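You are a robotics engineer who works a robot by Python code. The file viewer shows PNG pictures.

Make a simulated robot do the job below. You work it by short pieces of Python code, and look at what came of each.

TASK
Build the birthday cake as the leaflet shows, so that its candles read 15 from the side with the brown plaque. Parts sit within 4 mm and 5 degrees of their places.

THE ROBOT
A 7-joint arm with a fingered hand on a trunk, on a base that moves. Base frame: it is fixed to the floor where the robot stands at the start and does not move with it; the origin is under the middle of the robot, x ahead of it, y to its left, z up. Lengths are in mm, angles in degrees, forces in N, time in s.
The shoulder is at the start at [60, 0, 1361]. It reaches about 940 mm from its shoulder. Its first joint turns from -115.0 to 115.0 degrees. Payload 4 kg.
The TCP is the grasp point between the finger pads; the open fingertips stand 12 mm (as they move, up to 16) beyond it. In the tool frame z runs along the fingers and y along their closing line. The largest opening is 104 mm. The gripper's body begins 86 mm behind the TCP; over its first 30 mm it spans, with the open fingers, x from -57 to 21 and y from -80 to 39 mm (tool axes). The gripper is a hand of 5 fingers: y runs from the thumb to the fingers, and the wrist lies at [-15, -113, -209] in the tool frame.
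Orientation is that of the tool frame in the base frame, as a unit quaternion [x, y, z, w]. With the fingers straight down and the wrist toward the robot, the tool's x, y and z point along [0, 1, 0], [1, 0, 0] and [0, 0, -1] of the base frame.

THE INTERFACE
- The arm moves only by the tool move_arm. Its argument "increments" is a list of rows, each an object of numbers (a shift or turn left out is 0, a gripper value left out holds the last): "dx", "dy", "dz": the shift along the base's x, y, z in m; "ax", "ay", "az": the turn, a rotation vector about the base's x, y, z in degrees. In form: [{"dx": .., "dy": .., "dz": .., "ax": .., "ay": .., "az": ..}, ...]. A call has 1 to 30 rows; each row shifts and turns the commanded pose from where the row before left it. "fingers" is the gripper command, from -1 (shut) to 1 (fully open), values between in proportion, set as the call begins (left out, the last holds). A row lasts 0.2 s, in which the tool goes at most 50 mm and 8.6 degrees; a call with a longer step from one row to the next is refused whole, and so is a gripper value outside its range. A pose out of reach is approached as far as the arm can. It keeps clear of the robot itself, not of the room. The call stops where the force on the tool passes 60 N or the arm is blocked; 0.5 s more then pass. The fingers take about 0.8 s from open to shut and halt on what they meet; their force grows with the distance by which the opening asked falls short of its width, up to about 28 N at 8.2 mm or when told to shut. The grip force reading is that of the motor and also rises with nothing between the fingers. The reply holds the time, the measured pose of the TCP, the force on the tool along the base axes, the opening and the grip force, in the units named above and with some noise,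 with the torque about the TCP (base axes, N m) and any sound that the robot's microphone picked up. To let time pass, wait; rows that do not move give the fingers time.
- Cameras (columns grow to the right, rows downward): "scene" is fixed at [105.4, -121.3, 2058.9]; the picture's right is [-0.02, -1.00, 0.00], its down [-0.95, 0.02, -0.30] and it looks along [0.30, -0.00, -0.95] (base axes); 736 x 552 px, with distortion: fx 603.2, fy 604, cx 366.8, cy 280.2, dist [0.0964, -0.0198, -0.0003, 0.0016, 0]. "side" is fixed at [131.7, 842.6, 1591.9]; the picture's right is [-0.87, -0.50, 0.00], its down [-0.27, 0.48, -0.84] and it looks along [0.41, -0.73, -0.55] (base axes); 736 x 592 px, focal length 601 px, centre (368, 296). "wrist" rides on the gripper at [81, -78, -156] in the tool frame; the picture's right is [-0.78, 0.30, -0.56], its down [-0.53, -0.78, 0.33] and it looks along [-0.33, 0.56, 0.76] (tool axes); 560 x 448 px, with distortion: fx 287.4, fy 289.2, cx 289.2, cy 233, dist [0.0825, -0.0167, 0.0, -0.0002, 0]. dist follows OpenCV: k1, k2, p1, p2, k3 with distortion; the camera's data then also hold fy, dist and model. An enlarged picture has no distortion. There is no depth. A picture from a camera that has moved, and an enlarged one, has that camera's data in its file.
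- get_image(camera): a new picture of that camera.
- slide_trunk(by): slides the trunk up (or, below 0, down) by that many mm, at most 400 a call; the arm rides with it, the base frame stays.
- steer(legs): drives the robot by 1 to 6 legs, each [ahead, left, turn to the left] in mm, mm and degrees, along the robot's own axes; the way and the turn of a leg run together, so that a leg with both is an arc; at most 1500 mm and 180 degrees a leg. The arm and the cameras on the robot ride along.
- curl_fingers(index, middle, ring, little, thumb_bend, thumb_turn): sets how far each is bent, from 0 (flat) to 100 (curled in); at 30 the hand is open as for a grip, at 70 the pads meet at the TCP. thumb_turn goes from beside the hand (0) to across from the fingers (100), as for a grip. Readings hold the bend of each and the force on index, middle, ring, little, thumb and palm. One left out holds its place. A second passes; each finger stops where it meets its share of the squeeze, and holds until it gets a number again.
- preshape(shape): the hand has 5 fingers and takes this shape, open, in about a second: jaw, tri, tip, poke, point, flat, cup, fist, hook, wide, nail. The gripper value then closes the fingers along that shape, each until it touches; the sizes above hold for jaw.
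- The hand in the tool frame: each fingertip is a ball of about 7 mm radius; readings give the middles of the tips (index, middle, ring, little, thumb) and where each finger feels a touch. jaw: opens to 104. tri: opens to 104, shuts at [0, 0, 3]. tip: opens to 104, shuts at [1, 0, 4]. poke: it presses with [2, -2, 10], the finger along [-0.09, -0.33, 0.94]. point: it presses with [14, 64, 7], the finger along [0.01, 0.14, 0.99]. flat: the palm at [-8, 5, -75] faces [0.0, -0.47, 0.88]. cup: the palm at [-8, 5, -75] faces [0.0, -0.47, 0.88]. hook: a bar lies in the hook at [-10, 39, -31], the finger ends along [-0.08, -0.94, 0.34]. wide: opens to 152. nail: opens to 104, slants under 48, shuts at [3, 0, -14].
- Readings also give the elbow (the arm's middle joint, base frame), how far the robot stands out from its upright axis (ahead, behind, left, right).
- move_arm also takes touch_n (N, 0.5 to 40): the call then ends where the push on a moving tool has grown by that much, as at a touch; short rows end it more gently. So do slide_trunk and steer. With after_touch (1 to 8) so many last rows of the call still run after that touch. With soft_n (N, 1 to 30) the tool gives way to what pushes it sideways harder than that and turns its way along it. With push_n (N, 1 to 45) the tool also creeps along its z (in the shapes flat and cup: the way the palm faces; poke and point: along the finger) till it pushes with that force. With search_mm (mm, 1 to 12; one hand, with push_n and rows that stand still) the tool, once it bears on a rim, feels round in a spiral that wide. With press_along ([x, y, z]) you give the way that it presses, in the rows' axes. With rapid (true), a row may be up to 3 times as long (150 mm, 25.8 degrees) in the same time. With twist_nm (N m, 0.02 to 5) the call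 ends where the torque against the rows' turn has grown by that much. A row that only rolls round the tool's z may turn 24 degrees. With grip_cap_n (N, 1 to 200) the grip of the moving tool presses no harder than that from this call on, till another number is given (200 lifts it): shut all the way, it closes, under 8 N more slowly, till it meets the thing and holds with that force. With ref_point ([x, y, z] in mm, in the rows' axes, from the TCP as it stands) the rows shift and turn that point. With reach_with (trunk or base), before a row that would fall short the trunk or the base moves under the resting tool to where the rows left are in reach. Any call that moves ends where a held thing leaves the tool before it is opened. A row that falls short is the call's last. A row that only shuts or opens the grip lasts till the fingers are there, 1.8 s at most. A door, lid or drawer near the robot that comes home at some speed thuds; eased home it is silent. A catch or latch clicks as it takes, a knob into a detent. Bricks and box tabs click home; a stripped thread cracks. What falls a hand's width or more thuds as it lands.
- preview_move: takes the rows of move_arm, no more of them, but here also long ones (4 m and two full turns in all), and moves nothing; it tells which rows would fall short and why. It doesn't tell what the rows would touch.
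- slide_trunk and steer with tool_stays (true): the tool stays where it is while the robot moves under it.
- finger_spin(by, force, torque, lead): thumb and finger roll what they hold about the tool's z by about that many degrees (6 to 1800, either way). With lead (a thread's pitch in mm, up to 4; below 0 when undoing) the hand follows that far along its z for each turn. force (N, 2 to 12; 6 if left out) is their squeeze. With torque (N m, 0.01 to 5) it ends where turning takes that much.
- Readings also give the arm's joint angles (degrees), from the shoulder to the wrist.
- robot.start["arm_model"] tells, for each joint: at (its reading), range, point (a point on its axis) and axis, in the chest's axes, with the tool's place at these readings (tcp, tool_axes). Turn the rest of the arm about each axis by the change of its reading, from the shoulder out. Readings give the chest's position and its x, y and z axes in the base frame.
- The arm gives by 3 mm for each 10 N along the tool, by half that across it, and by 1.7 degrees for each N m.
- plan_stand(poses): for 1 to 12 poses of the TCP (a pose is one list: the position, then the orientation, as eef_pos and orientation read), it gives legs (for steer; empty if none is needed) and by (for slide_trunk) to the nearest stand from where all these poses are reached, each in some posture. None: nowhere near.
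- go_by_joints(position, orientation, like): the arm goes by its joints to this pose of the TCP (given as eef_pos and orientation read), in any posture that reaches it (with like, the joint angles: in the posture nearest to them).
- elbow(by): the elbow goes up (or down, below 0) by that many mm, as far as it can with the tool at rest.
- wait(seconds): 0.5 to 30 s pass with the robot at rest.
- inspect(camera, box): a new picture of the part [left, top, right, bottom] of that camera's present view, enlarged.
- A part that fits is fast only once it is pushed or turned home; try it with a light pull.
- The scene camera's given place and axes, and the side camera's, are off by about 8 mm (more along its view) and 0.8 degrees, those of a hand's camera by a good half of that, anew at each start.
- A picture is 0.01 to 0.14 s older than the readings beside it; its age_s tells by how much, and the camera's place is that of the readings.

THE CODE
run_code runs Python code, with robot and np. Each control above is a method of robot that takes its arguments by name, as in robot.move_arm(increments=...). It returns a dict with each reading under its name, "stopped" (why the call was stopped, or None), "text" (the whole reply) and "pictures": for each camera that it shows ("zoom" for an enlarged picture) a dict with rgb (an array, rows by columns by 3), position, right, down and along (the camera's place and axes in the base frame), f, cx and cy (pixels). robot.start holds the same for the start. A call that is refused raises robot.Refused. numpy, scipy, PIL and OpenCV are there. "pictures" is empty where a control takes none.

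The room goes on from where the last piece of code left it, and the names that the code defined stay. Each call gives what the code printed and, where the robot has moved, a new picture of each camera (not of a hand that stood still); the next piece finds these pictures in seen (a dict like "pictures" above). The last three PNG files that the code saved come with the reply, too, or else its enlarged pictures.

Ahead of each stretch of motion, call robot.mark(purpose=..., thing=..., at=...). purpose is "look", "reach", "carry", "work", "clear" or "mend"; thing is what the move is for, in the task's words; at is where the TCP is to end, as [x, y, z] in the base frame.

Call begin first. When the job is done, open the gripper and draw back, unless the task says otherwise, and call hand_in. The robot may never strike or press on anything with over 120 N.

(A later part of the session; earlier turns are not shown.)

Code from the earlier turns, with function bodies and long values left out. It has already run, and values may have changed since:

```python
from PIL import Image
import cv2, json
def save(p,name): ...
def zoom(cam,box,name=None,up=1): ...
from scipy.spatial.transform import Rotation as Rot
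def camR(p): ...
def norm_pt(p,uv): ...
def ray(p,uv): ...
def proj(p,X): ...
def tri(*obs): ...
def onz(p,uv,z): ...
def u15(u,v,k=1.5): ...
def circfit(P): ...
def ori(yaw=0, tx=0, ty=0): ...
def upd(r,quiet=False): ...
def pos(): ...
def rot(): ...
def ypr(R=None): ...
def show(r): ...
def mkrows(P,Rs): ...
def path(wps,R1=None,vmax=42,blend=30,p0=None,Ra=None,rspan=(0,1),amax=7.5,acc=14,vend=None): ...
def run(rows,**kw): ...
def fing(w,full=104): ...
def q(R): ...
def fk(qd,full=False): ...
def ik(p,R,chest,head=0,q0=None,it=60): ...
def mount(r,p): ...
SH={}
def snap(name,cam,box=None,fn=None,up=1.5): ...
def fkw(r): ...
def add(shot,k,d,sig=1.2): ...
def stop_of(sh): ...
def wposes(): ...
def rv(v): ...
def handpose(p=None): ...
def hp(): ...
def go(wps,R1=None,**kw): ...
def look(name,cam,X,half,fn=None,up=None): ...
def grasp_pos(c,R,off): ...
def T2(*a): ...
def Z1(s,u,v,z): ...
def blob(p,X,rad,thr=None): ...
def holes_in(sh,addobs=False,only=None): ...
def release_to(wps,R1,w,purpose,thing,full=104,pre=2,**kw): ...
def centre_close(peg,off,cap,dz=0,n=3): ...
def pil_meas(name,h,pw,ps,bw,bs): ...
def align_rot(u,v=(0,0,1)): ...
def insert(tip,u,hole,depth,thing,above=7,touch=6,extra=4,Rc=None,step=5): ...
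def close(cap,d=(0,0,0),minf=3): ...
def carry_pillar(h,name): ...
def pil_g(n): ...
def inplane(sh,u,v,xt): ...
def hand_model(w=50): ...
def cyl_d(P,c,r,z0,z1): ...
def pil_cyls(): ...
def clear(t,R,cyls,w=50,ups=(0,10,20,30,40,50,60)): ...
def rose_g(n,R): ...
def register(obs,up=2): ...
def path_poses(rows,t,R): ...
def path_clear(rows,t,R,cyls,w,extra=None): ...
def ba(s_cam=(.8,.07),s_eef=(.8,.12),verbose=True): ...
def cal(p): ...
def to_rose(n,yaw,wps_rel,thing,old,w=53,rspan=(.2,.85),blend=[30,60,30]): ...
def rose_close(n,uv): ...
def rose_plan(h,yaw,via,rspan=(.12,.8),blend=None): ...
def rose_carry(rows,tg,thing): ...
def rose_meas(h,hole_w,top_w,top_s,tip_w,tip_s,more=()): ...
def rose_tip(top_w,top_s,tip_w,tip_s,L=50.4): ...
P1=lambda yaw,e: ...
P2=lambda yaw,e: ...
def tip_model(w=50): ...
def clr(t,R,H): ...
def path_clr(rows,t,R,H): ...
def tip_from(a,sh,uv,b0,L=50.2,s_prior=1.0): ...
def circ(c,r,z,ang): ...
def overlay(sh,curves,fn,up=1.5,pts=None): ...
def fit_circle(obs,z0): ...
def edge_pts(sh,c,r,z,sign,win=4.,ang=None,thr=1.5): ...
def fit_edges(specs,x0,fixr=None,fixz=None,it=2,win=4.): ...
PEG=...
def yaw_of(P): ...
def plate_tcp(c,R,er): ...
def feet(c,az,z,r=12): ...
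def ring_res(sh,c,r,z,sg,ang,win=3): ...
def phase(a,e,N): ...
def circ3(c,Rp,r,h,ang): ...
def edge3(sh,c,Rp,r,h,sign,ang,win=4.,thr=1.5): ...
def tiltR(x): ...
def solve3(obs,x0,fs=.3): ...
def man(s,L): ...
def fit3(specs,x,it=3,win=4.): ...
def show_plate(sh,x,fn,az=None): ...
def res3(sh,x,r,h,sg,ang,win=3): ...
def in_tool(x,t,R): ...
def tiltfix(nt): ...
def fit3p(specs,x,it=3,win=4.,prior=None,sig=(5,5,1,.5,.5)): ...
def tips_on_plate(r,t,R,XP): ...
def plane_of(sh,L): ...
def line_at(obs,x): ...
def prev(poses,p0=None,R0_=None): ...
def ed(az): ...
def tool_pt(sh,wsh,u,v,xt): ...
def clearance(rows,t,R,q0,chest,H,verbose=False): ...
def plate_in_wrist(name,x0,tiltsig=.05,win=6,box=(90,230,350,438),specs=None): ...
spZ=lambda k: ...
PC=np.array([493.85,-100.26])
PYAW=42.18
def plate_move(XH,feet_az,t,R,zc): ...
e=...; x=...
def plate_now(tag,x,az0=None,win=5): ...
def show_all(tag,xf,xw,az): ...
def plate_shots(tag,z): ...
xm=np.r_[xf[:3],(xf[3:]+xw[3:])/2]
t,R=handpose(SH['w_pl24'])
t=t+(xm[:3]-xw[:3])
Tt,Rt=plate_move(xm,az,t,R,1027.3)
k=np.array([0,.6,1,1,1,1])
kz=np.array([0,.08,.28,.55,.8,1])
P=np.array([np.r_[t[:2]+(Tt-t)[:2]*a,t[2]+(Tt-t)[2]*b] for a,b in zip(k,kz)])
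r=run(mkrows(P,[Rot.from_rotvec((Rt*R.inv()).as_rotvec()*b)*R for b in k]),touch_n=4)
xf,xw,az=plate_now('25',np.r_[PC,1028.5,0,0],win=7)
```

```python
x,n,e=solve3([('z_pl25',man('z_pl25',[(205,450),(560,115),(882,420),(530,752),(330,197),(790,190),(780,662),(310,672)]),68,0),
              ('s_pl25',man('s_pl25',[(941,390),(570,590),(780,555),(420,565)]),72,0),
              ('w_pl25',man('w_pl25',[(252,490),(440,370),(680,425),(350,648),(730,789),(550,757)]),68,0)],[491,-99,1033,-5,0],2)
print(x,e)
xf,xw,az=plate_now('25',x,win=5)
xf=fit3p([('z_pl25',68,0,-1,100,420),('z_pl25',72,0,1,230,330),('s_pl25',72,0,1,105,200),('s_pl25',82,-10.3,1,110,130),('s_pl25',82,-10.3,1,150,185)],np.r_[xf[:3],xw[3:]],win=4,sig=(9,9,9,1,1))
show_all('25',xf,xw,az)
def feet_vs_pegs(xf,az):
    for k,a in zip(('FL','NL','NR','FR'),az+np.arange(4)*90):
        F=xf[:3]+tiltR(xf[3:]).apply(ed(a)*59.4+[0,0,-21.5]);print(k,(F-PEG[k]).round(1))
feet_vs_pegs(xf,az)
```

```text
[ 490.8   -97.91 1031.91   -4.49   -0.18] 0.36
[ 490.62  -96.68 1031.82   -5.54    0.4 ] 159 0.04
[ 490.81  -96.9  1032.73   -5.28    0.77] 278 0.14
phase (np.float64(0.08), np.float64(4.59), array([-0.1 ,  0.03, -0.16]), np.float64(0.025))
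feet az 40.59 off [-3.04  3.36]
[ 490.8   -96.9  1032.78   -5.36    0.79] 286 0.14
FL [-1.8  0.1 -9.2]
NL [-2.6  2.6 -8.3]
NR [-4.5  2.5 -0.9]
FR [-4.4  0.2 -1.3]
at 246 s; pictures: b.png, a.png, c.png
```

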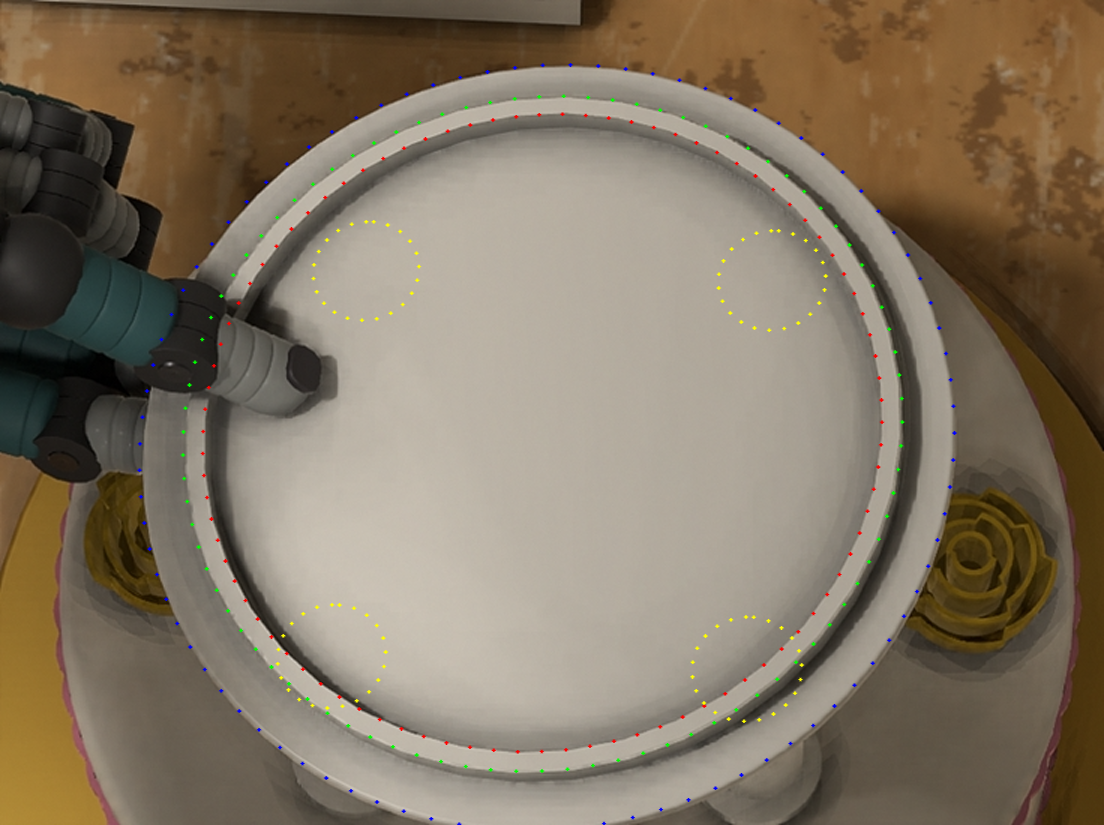

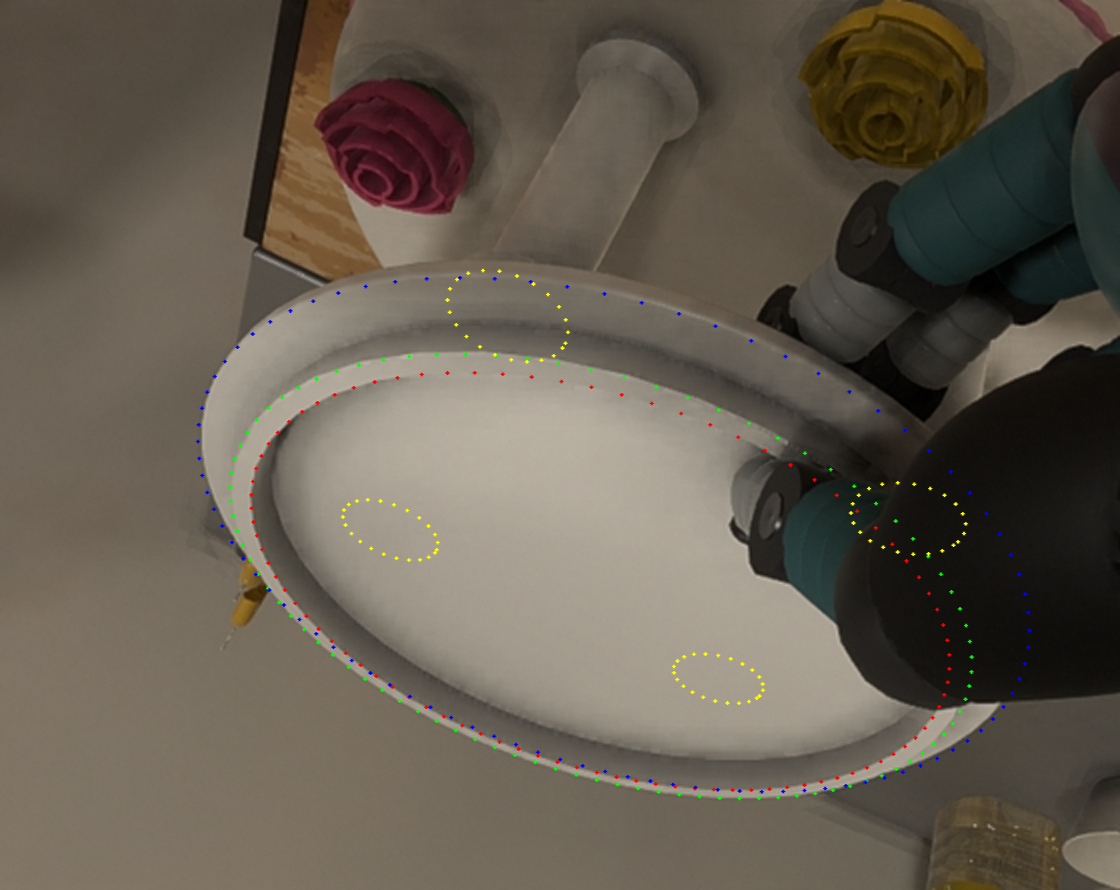

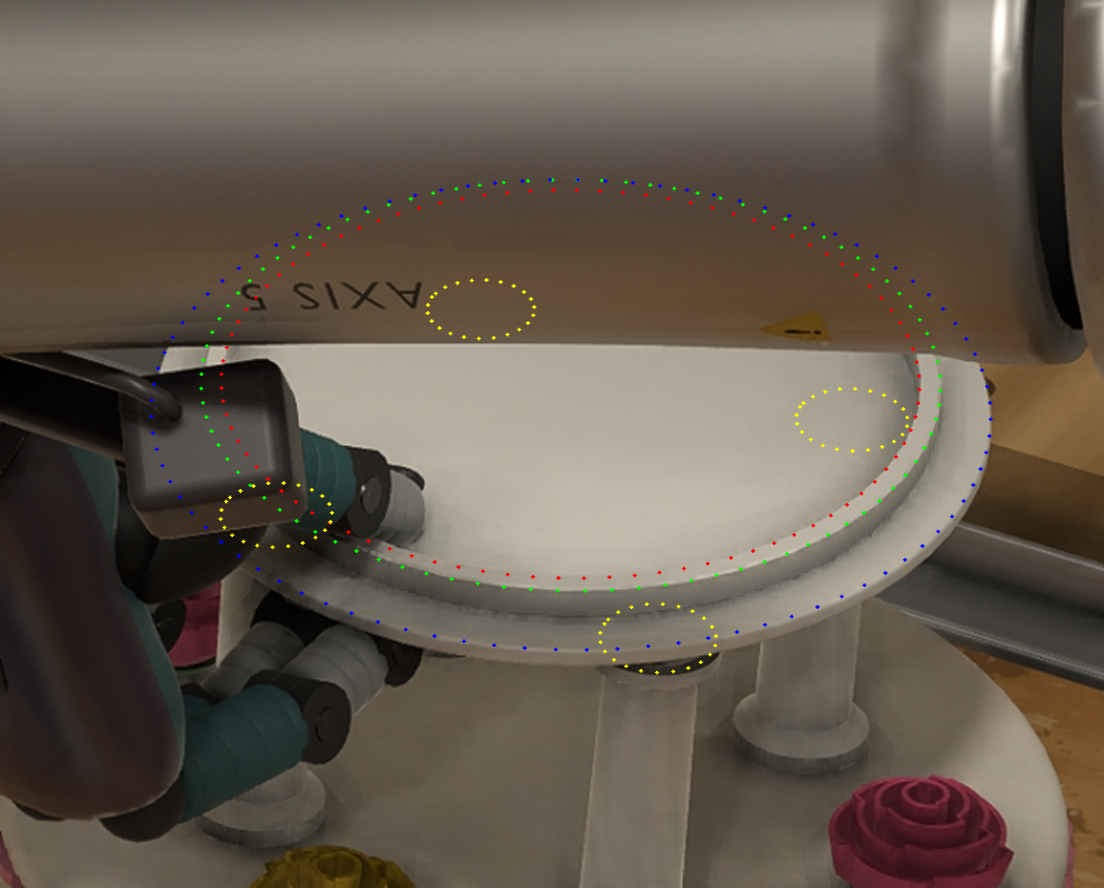

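```python
t,R=handpose(SH['w_pl25']);t=t+(xf[:3]-xw[:3])
Q=Rot.from_euler('z',PYAW-az,degrees=True)
Tt=xf[:3]+np.array([3.3,-1.8,4])+Q.apply(t-xf[:3]);Rt=Q*R;print(Tt-t)
robot.mark(purpose='mend',thing='plate',at=list(map(float,Tt-[0,0,4])))
k=np.array([0,.2,.65,1]);kz=np.array([0,.7,1,1])
P=np.array([np.r_[t[:2]+(Tt-t)[:2]*a,t[2]+(Tt-t)[2]*b] for a,b in zip(k,kz)])
r=run(mkrows(P,[Rot.from_rotvec((Rt*R.inv()).as_rotvec()*b)*R for b in k]));print(r['fingertips'])
plate_shots('26',1033)
im=[cv2.resize(SH[k_+'26']['rgb'],None,fx=f,fy=f,interpolation=cv2.INTER_CUBIC) for k_,f in (('w_pl',2),('z_pl',1.5),('s_pl',1.5))]
for a_,fn in zip(im,('a.png','b.png','c.png')): Image.fromarray(a_).save(fn)
```

```text
[ 1.73 -1.42  4.  ]
t 247.1 pos [506.3, -41.1, 1024.2] rpy [12.17 79.23 89.94] F [-0.2, -0.6, -1.4] T [0.06, -0.03, 0.02] w 2.4 gf 24.0 ff [10.1, 11.6, 0.0, 0.0, 21.6, 0.0] STOP None
    ['touch: [[9.0, 3.0, 2.6], [-10.0, 2.0, 2.1], -, -, [-0.8, -2.9, 0.4]]', "joints allow a turn about the tool's z of: [60.0, -30.0]"]
[[7.5, 6.8, 4.0], [-10.0, 7.2, 2.5], [-24.2, -3.3, -66.2], [-37.0, -5.6, -69.1], [-1.5, -5.6, 2.5]]
at 247 s; pictures: scene, wrist, side, a.png, b.png, c.png
```

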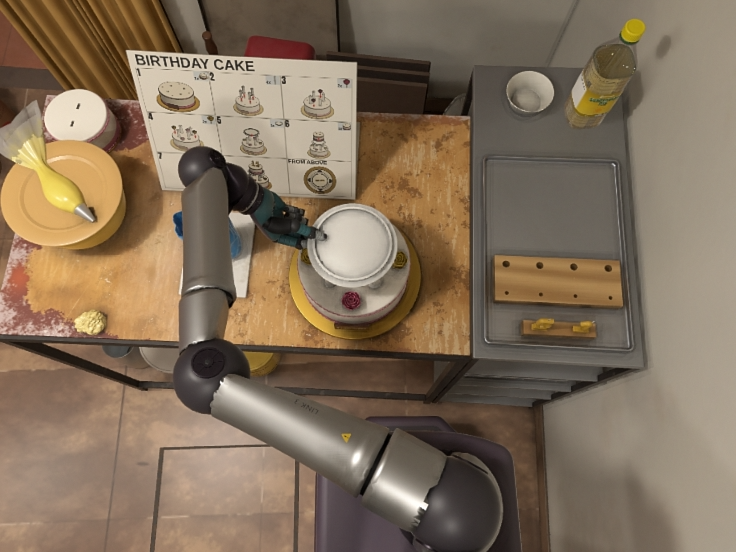

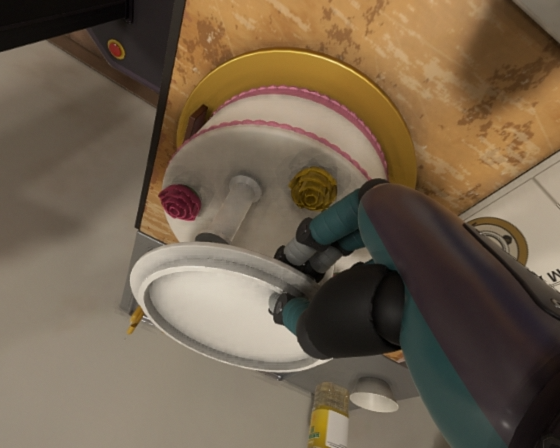

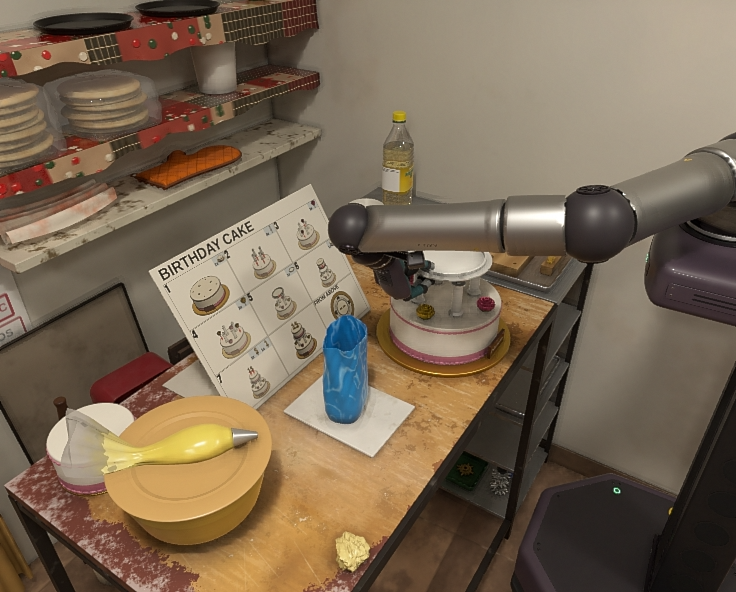

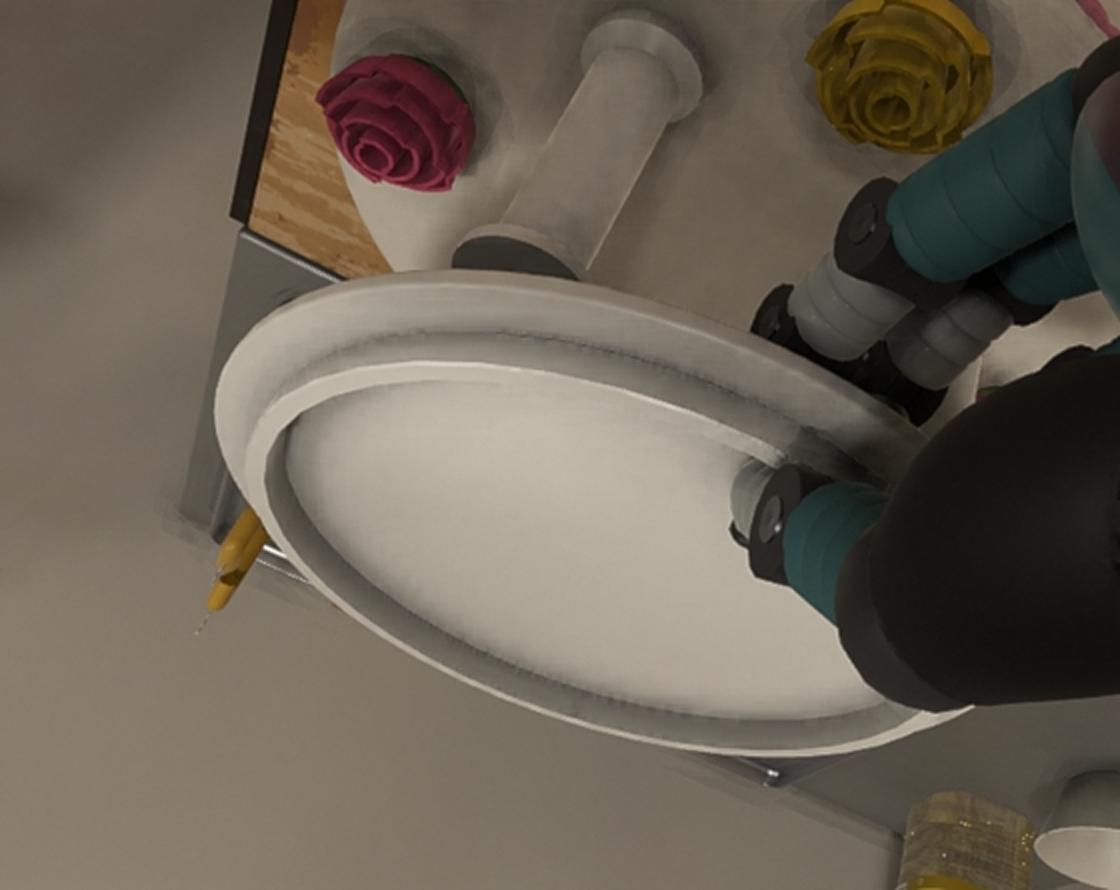

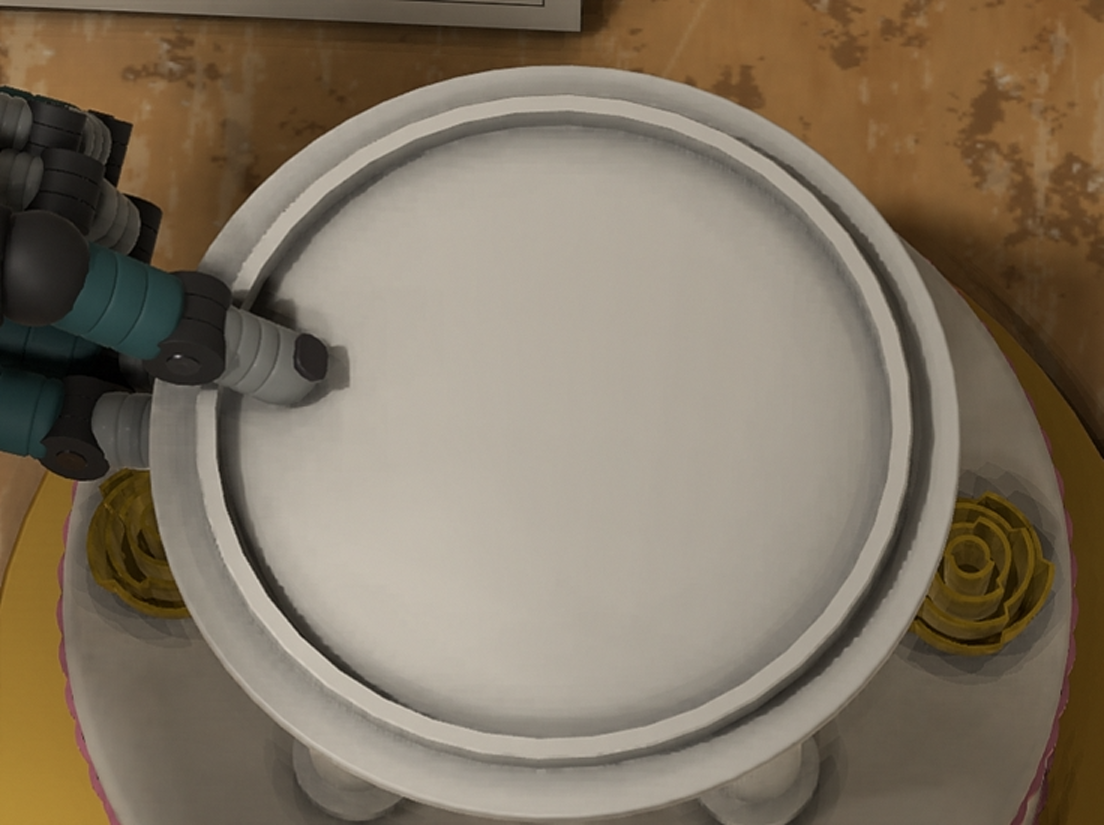

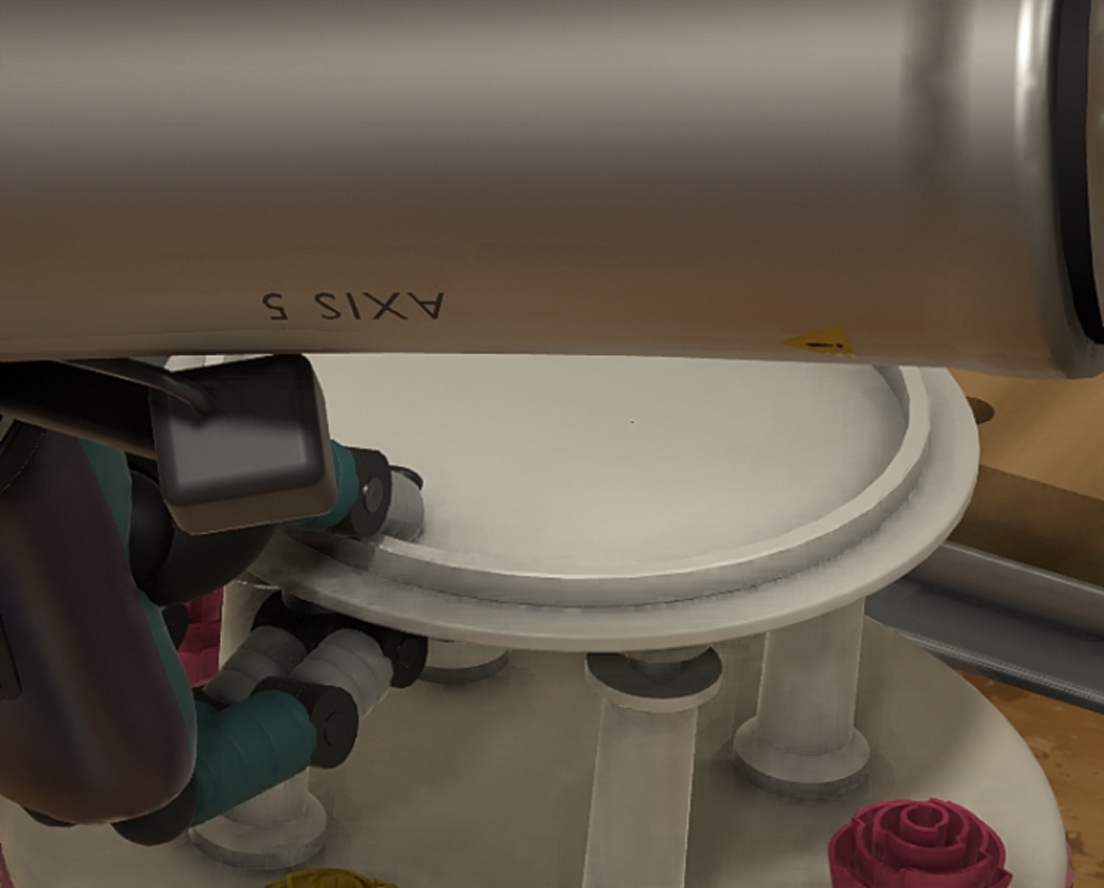

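```python
x,n,e=solve3([('z_pl26',man('z_pl26',[(217,430),(560,112),(892,420),(545,738),(330,204),(790,186),(780,657),(320,655)]),68,0),
              ('s_pl26',man('s_pl26',[(930,420),(570,579),(780,548),(420,557)]),72,0),
              ('w_pl26',man('w_pl26',[(265,480),(450,379),(680,424),(350,607),(760,747),(550,708)]),68,0)],[493,-99,1033,0,0],2)
print(x,e)
xf,xw,az=plate_now('26',x,win=5)
feet_vs_pegs(xf,az)
show_plate('s_pl26',xf,'c.png',az)
```

```text
[ 493.76 -100.26 1031.28   -0.2     1.95] 0.39
[ 493.3   -98.7  1031.91   -0.07    1.33] 167 0.0
[ 493.96  -99.43 1031.57    0.32    1.7 ] 277 0.15
phase (np.float64(0.083), np.float64(6.37), array([-0.1 ,  0.04, -0.14]), np.float64(0.026))
feet az 42.37 off [0.11 0.83]
FL [-0.2  1.3 -7.3]
NL [-1.2  1.1 -4.5]
NR [-0.5  0.5 -5.3]
FR [-0.3  0.9 -7.8]
at 247 s; pictures: c.png
```

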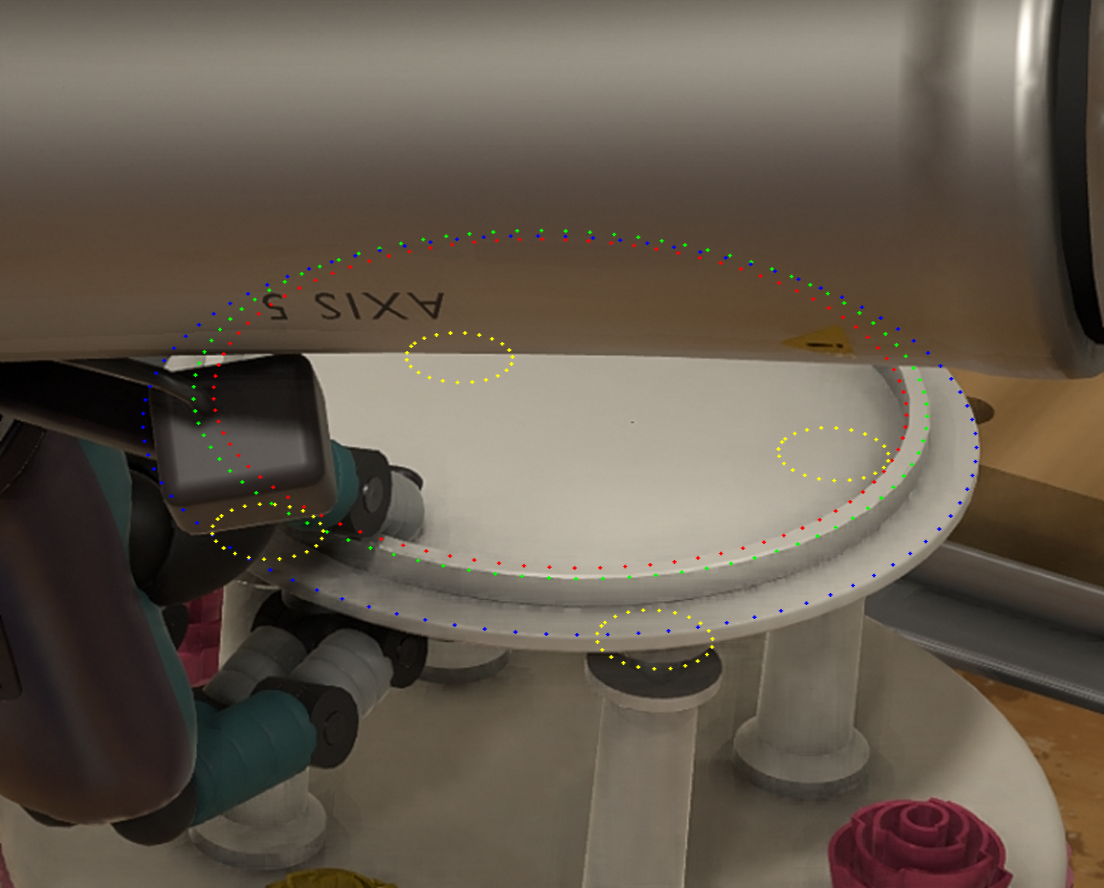

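```python
t,R=handpose(SH['w_pl26']);t=t+(xf[:3]-xw[:3])
xm=np.r_[xf[:3],(xf[3:]+xw[3:])/2]
Tt,Rt=plate_move(xm,az,t,R,1027.6);print(Tt-t)
robot.mark(purpose='work',thing='plate',at=list(map(float,Tt)))
k=np.array([0,.5,1]);r=run(mkrows(np.array([t+(Tt-t)*a for a in k]),[Rot.from_rotvec((Rt*R.inv()).as_rotvec()*b)*R for b in k]),touch_n=4)
plate_shots('27',1028)
xf,xw,az=plate_now('27',np.r_[PC,1028,0,0],win=7);feet_vs_pegs(xf,az)
show_plate('s_pl27',xf,'c.png',az)
look('z_t1','scene',(800,480,900),150,'a.png');look('s_t1','side',(800,480,900),150,'b.png');
```

```text
[ 0.31 -0.89 -3.76]
t 248.0 pos [505.8, -43.4, 1020.0] rpy [ 2.05 79.58 79.9 ] F [0.6, 0.6, 0.2] T [0.04, -0.04, -0.02] w 1.4 gf 23.8 ff [12.8, 10.4, 0.0, 0.0, 24.2, 0.0] STOP None
    ['touch: [[11.4, 0.4, 3.8], [-9.8, 2.1, 3.0], -, -, [0.1, -3.6, -0.2]]', "joints allow a turn about the tool's z of: [50.0, -30.0]"]
[ 494.19  -98.08 1028.84   -0.38    4.26] 148 0.13
[ 496.03 -100.13 1024.48    0.27    3.3 ] 251 0.11
phase (np.float64(0.085), np.float64(6.05), array([0.04, 0.06, 0.04]), np.float64(0.027))
feet az 42.05 off [2.18 0.13]
FL [  1.5   0.3 -15.7]
NL [  0.6   0.6 -10.4]
NR [  0.8   0.  -11.1]
FR [  0.9  -0.1 -15.9]
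at 248 s; pictures: scene, wrist, side, c.png, a.png, b.png
```

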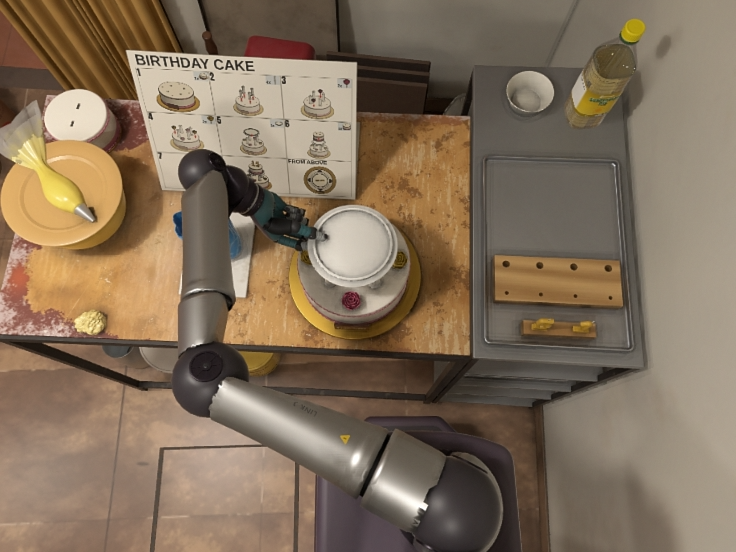

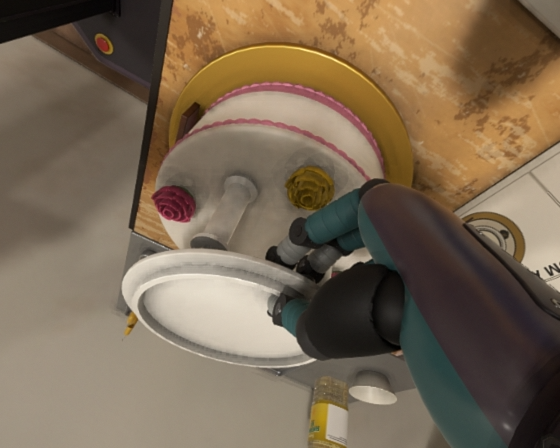

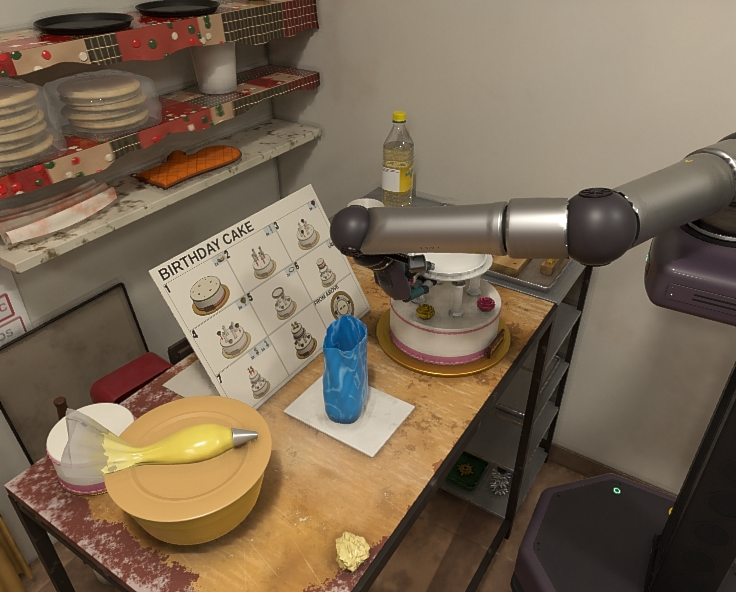

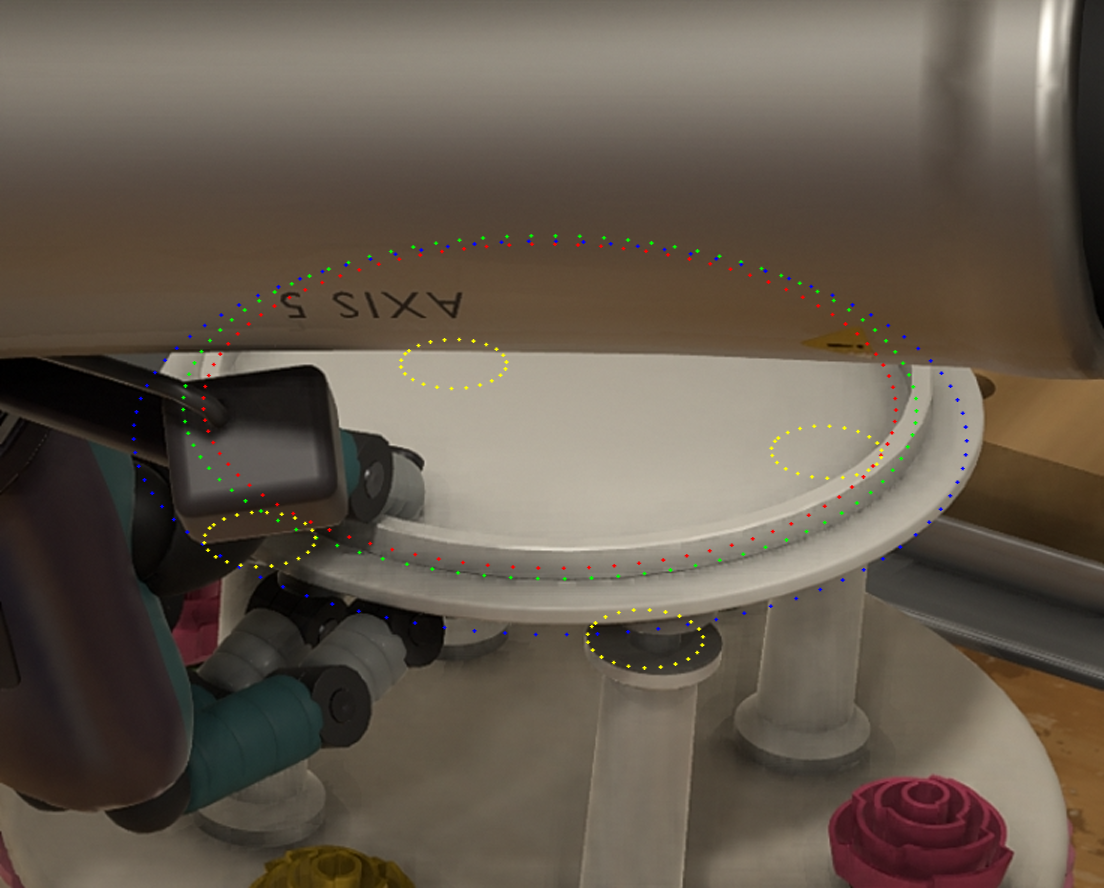

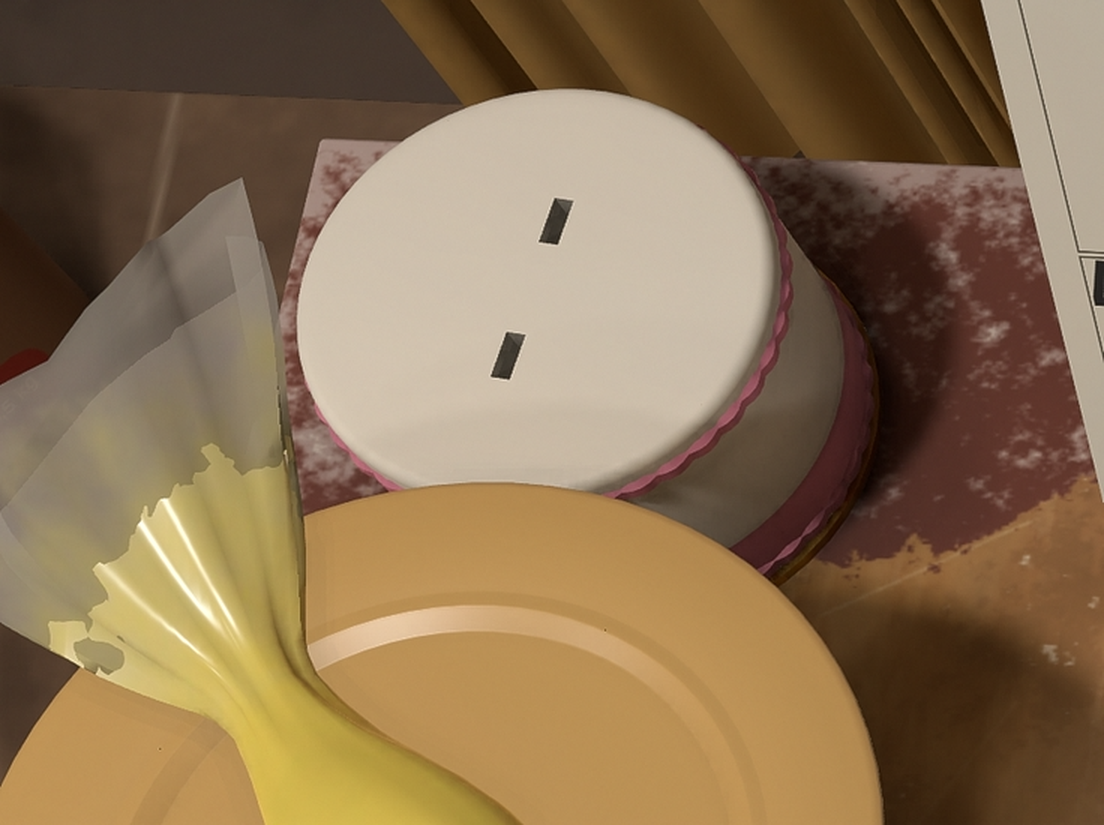

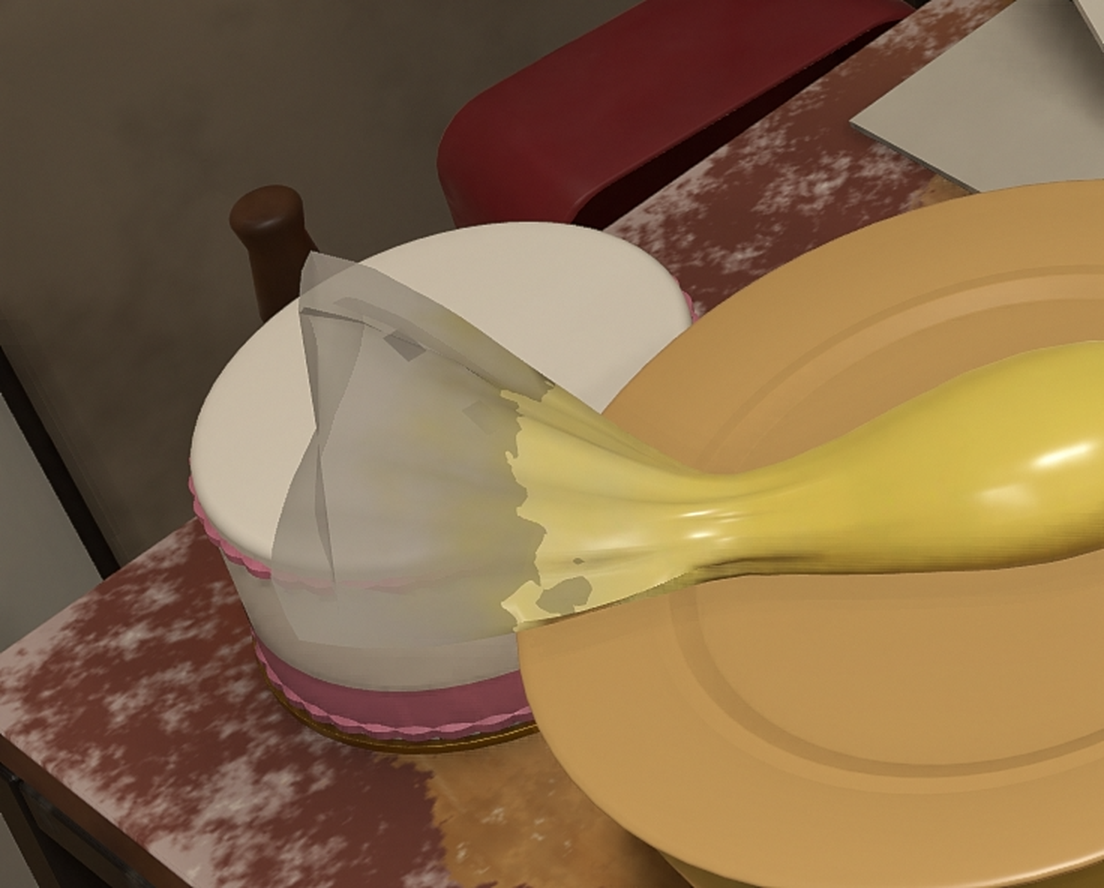

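```python
x,n,e=solve3([('s_pl27',man('s_pl27',[(932,390),(570,549),(780,520),(420,533)]),72,0)]+[('z_pl27',edge3('z_pl27',xf[:3],tiltR(xf[3:]),68,0,-1,np.arange(100,420,20.),3),68,0)],[494,-100,1031,0,4],2)
print(x,e)
xf,xw,az=plate_now('27',x,win=4);feet_vs_pegs(xf,az)
show_all('27',xf,xw,az)
```

```text
[ 493.68 -100.2  1030.82    0.6     4.06] 0.21
[ 493.92  -98.59 1029.6     0.44    3.92] 173 0.01
[ 493.9  -100.09 1030.27    0.66    4.19] 278 0.15
phase (np.float64(0.087), np.float64(6.06), array([-0.1 ,  0.04, -0.16]), np.float64(0.027))
feet az 42.06 off [0.05 0.17]
FL [ -1.    0.5 -10.3]
NL [-1.8  0.8 -3.7]
NR [-1.6  0.2 -4.9]
FR [ -1.6   0.2 -11. ]
at 248 s; pictures: b.png, a.png, c.png
```

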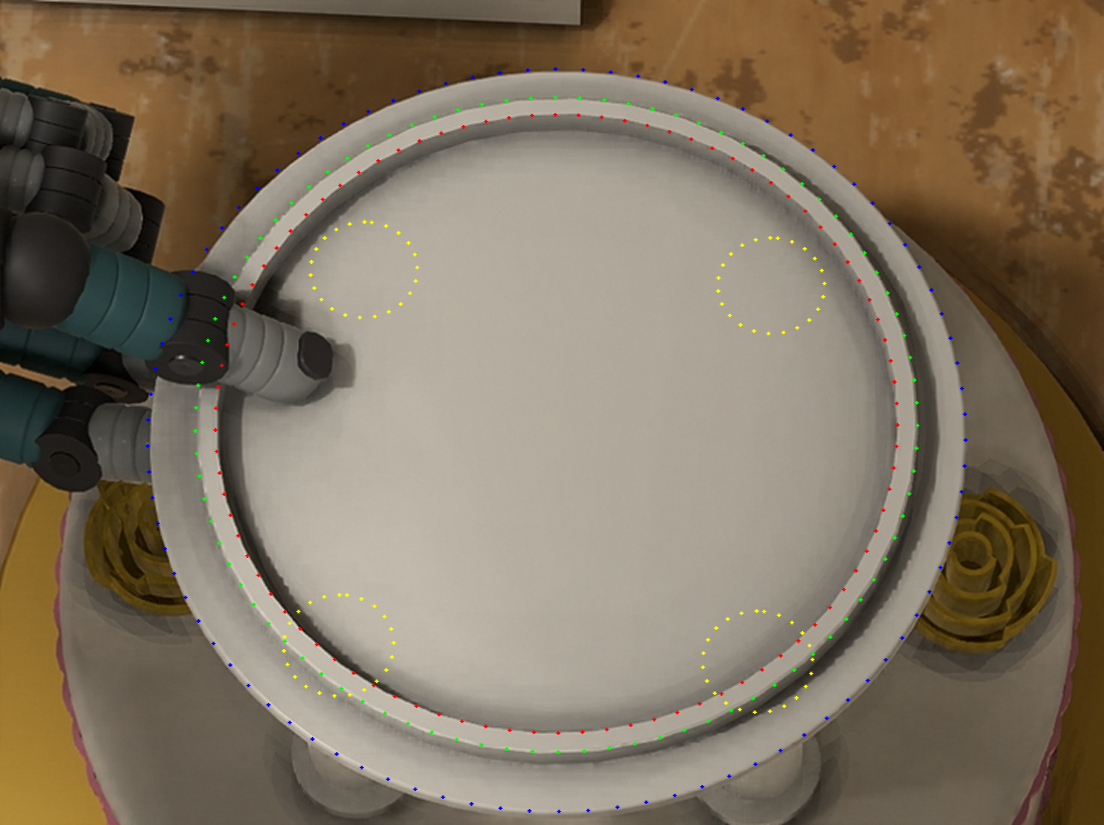

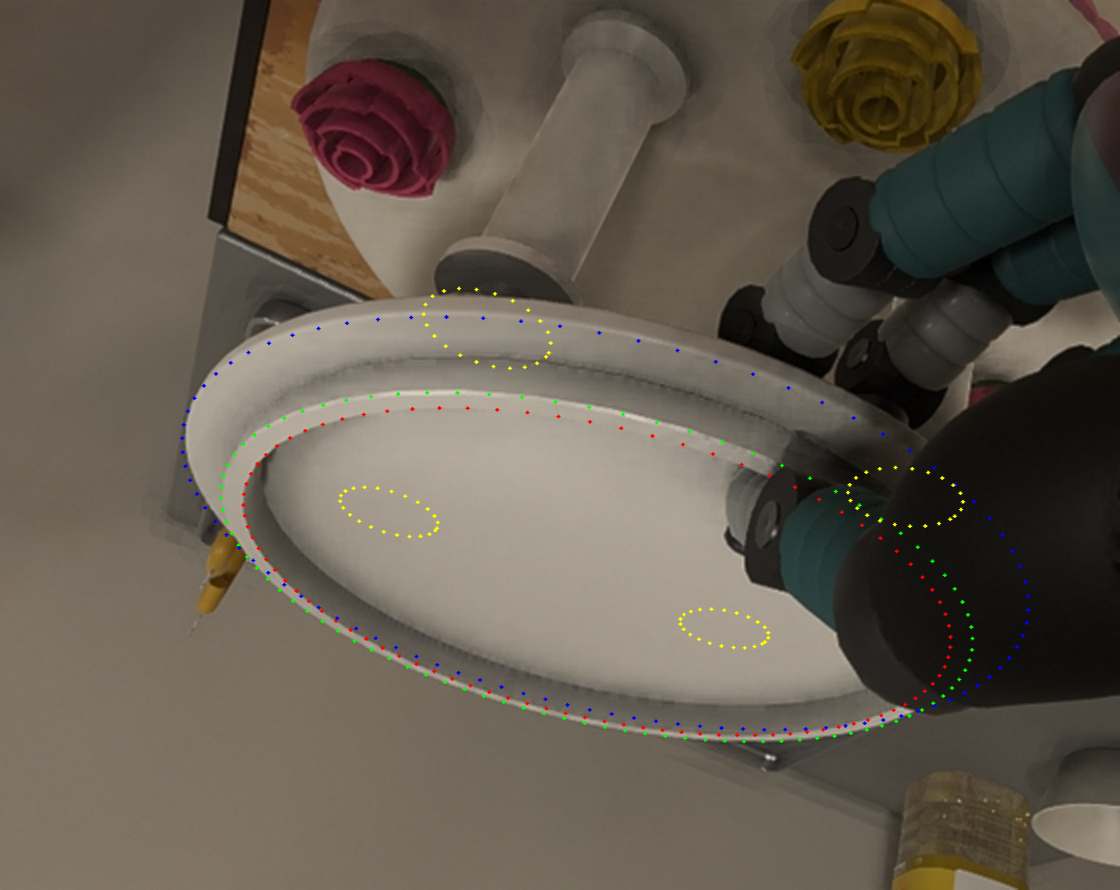

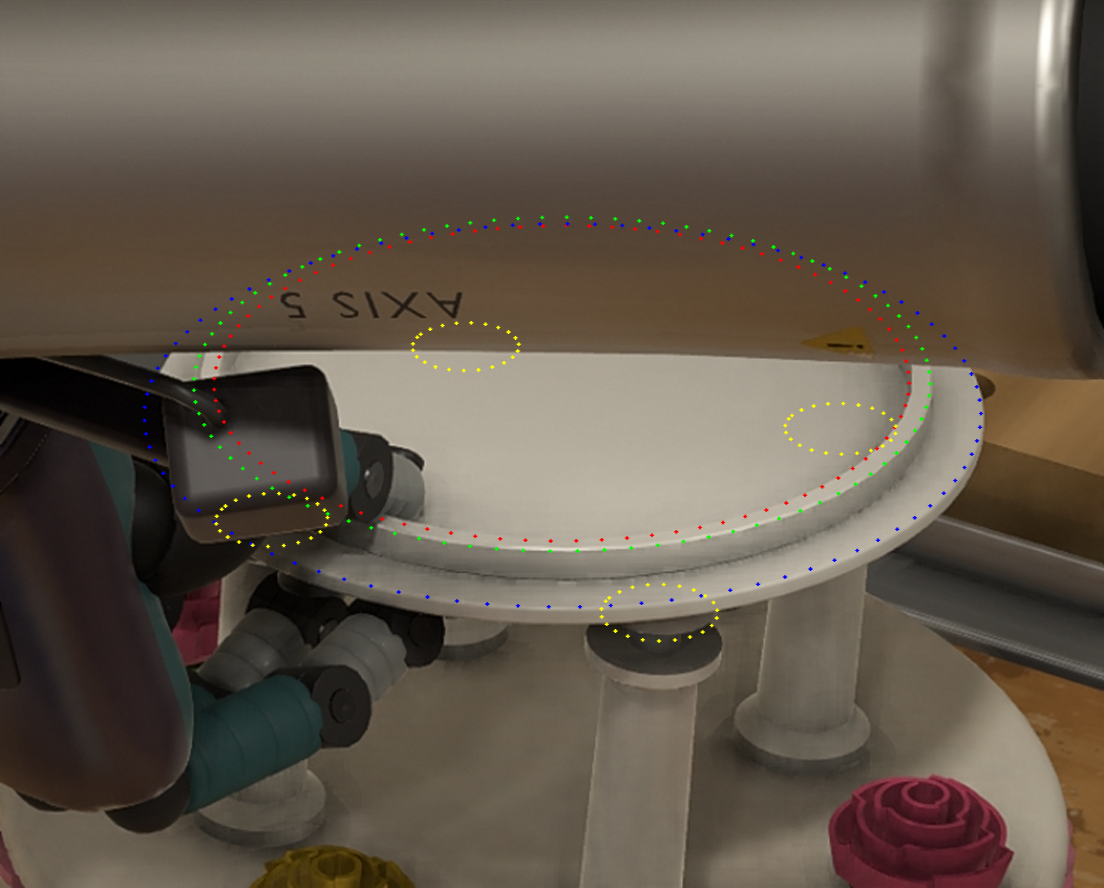

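```python
robot.mark(purpose='clear',thing='plate',at=list(map(float,pos()+ed(78)*45)))
r=run([{}]*3,fingers=fing(19));print(r['fingertips'])
plate_shots('28',1028)
x,n,e=solve3([('z_pl28',edge3('z_pl28',np.r_[PC,1027],tiltR([0,0]),68,0,-1,np.arange(100,420,10.),6),68,0),('s_pl28',edge3('s_pl28',np.r_[PC,1027],tiltR([0,0]),82,-10.3,1,np.arange(105,185,5.),8),82,-10.3)],np.r_[PC,1027,0,0],1)
xf,xw,az=plate_now('28',np.r_[x[:3],0,0],win=5);feet_vs_pegs(xf,az)
show_all('28',xf,xw,az)
t,R=handpose(SH['w_pl28']);tips_on_plate(r,t,R,xw)
```

```text
t 249.5 pos [505.6, -43.4, 1019.7] rpy [ 2.48 79.52 80.42] F [0.6, -0.4, -0.8] T [-0.01, 0.04, -0.02] w 18.2 gf 0.0 ff [0.0, 0.0, 0.0, 0.0, 0.0, 0.0] STOP None
    ['mean force: [0.17, -0.06, -0.02]', "joints allow a turn about the tool's z of: [50.0, -30.0]"]
[[9.2, 16.4, 3.7], [-8.7, 16.2, 3.7], [-24.2, -7.0, -55.4], [-35.4, -7.8, -62.0], [-0.6, -19.0, 2.7]]
[ 492.67  -98.77 1026.11    0.26    0.05] 170 0.01
[ 492.61  -99.7  1026.63    0.6     0.34] 278 0.15
phase (np.float64(0.086), np.float64(6.49), array([-0.1 ,  0.03, -0.15]), np.float64(0.026))
feet az 42.49 off [-1.24  0.56]
FL [ -1.1   1.2 -11. ]
NL [ -2.1   0.9 -10.1]
NR [ -1.3   0.2 -11.5]
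FR [ -1.    0.8 -12. ]
  r 59.0 h -23.9 az 85.1
  r 59.4 h -23.8 az 67.7
  r 115.5 h 9.5 az 64.8
  r 124.6 h 11.4 az 60.5
  r 53.2 h 11.0 az 75.0
at 250 s; pictures: scene, wrist, side, b.png, a.png, c.png
```

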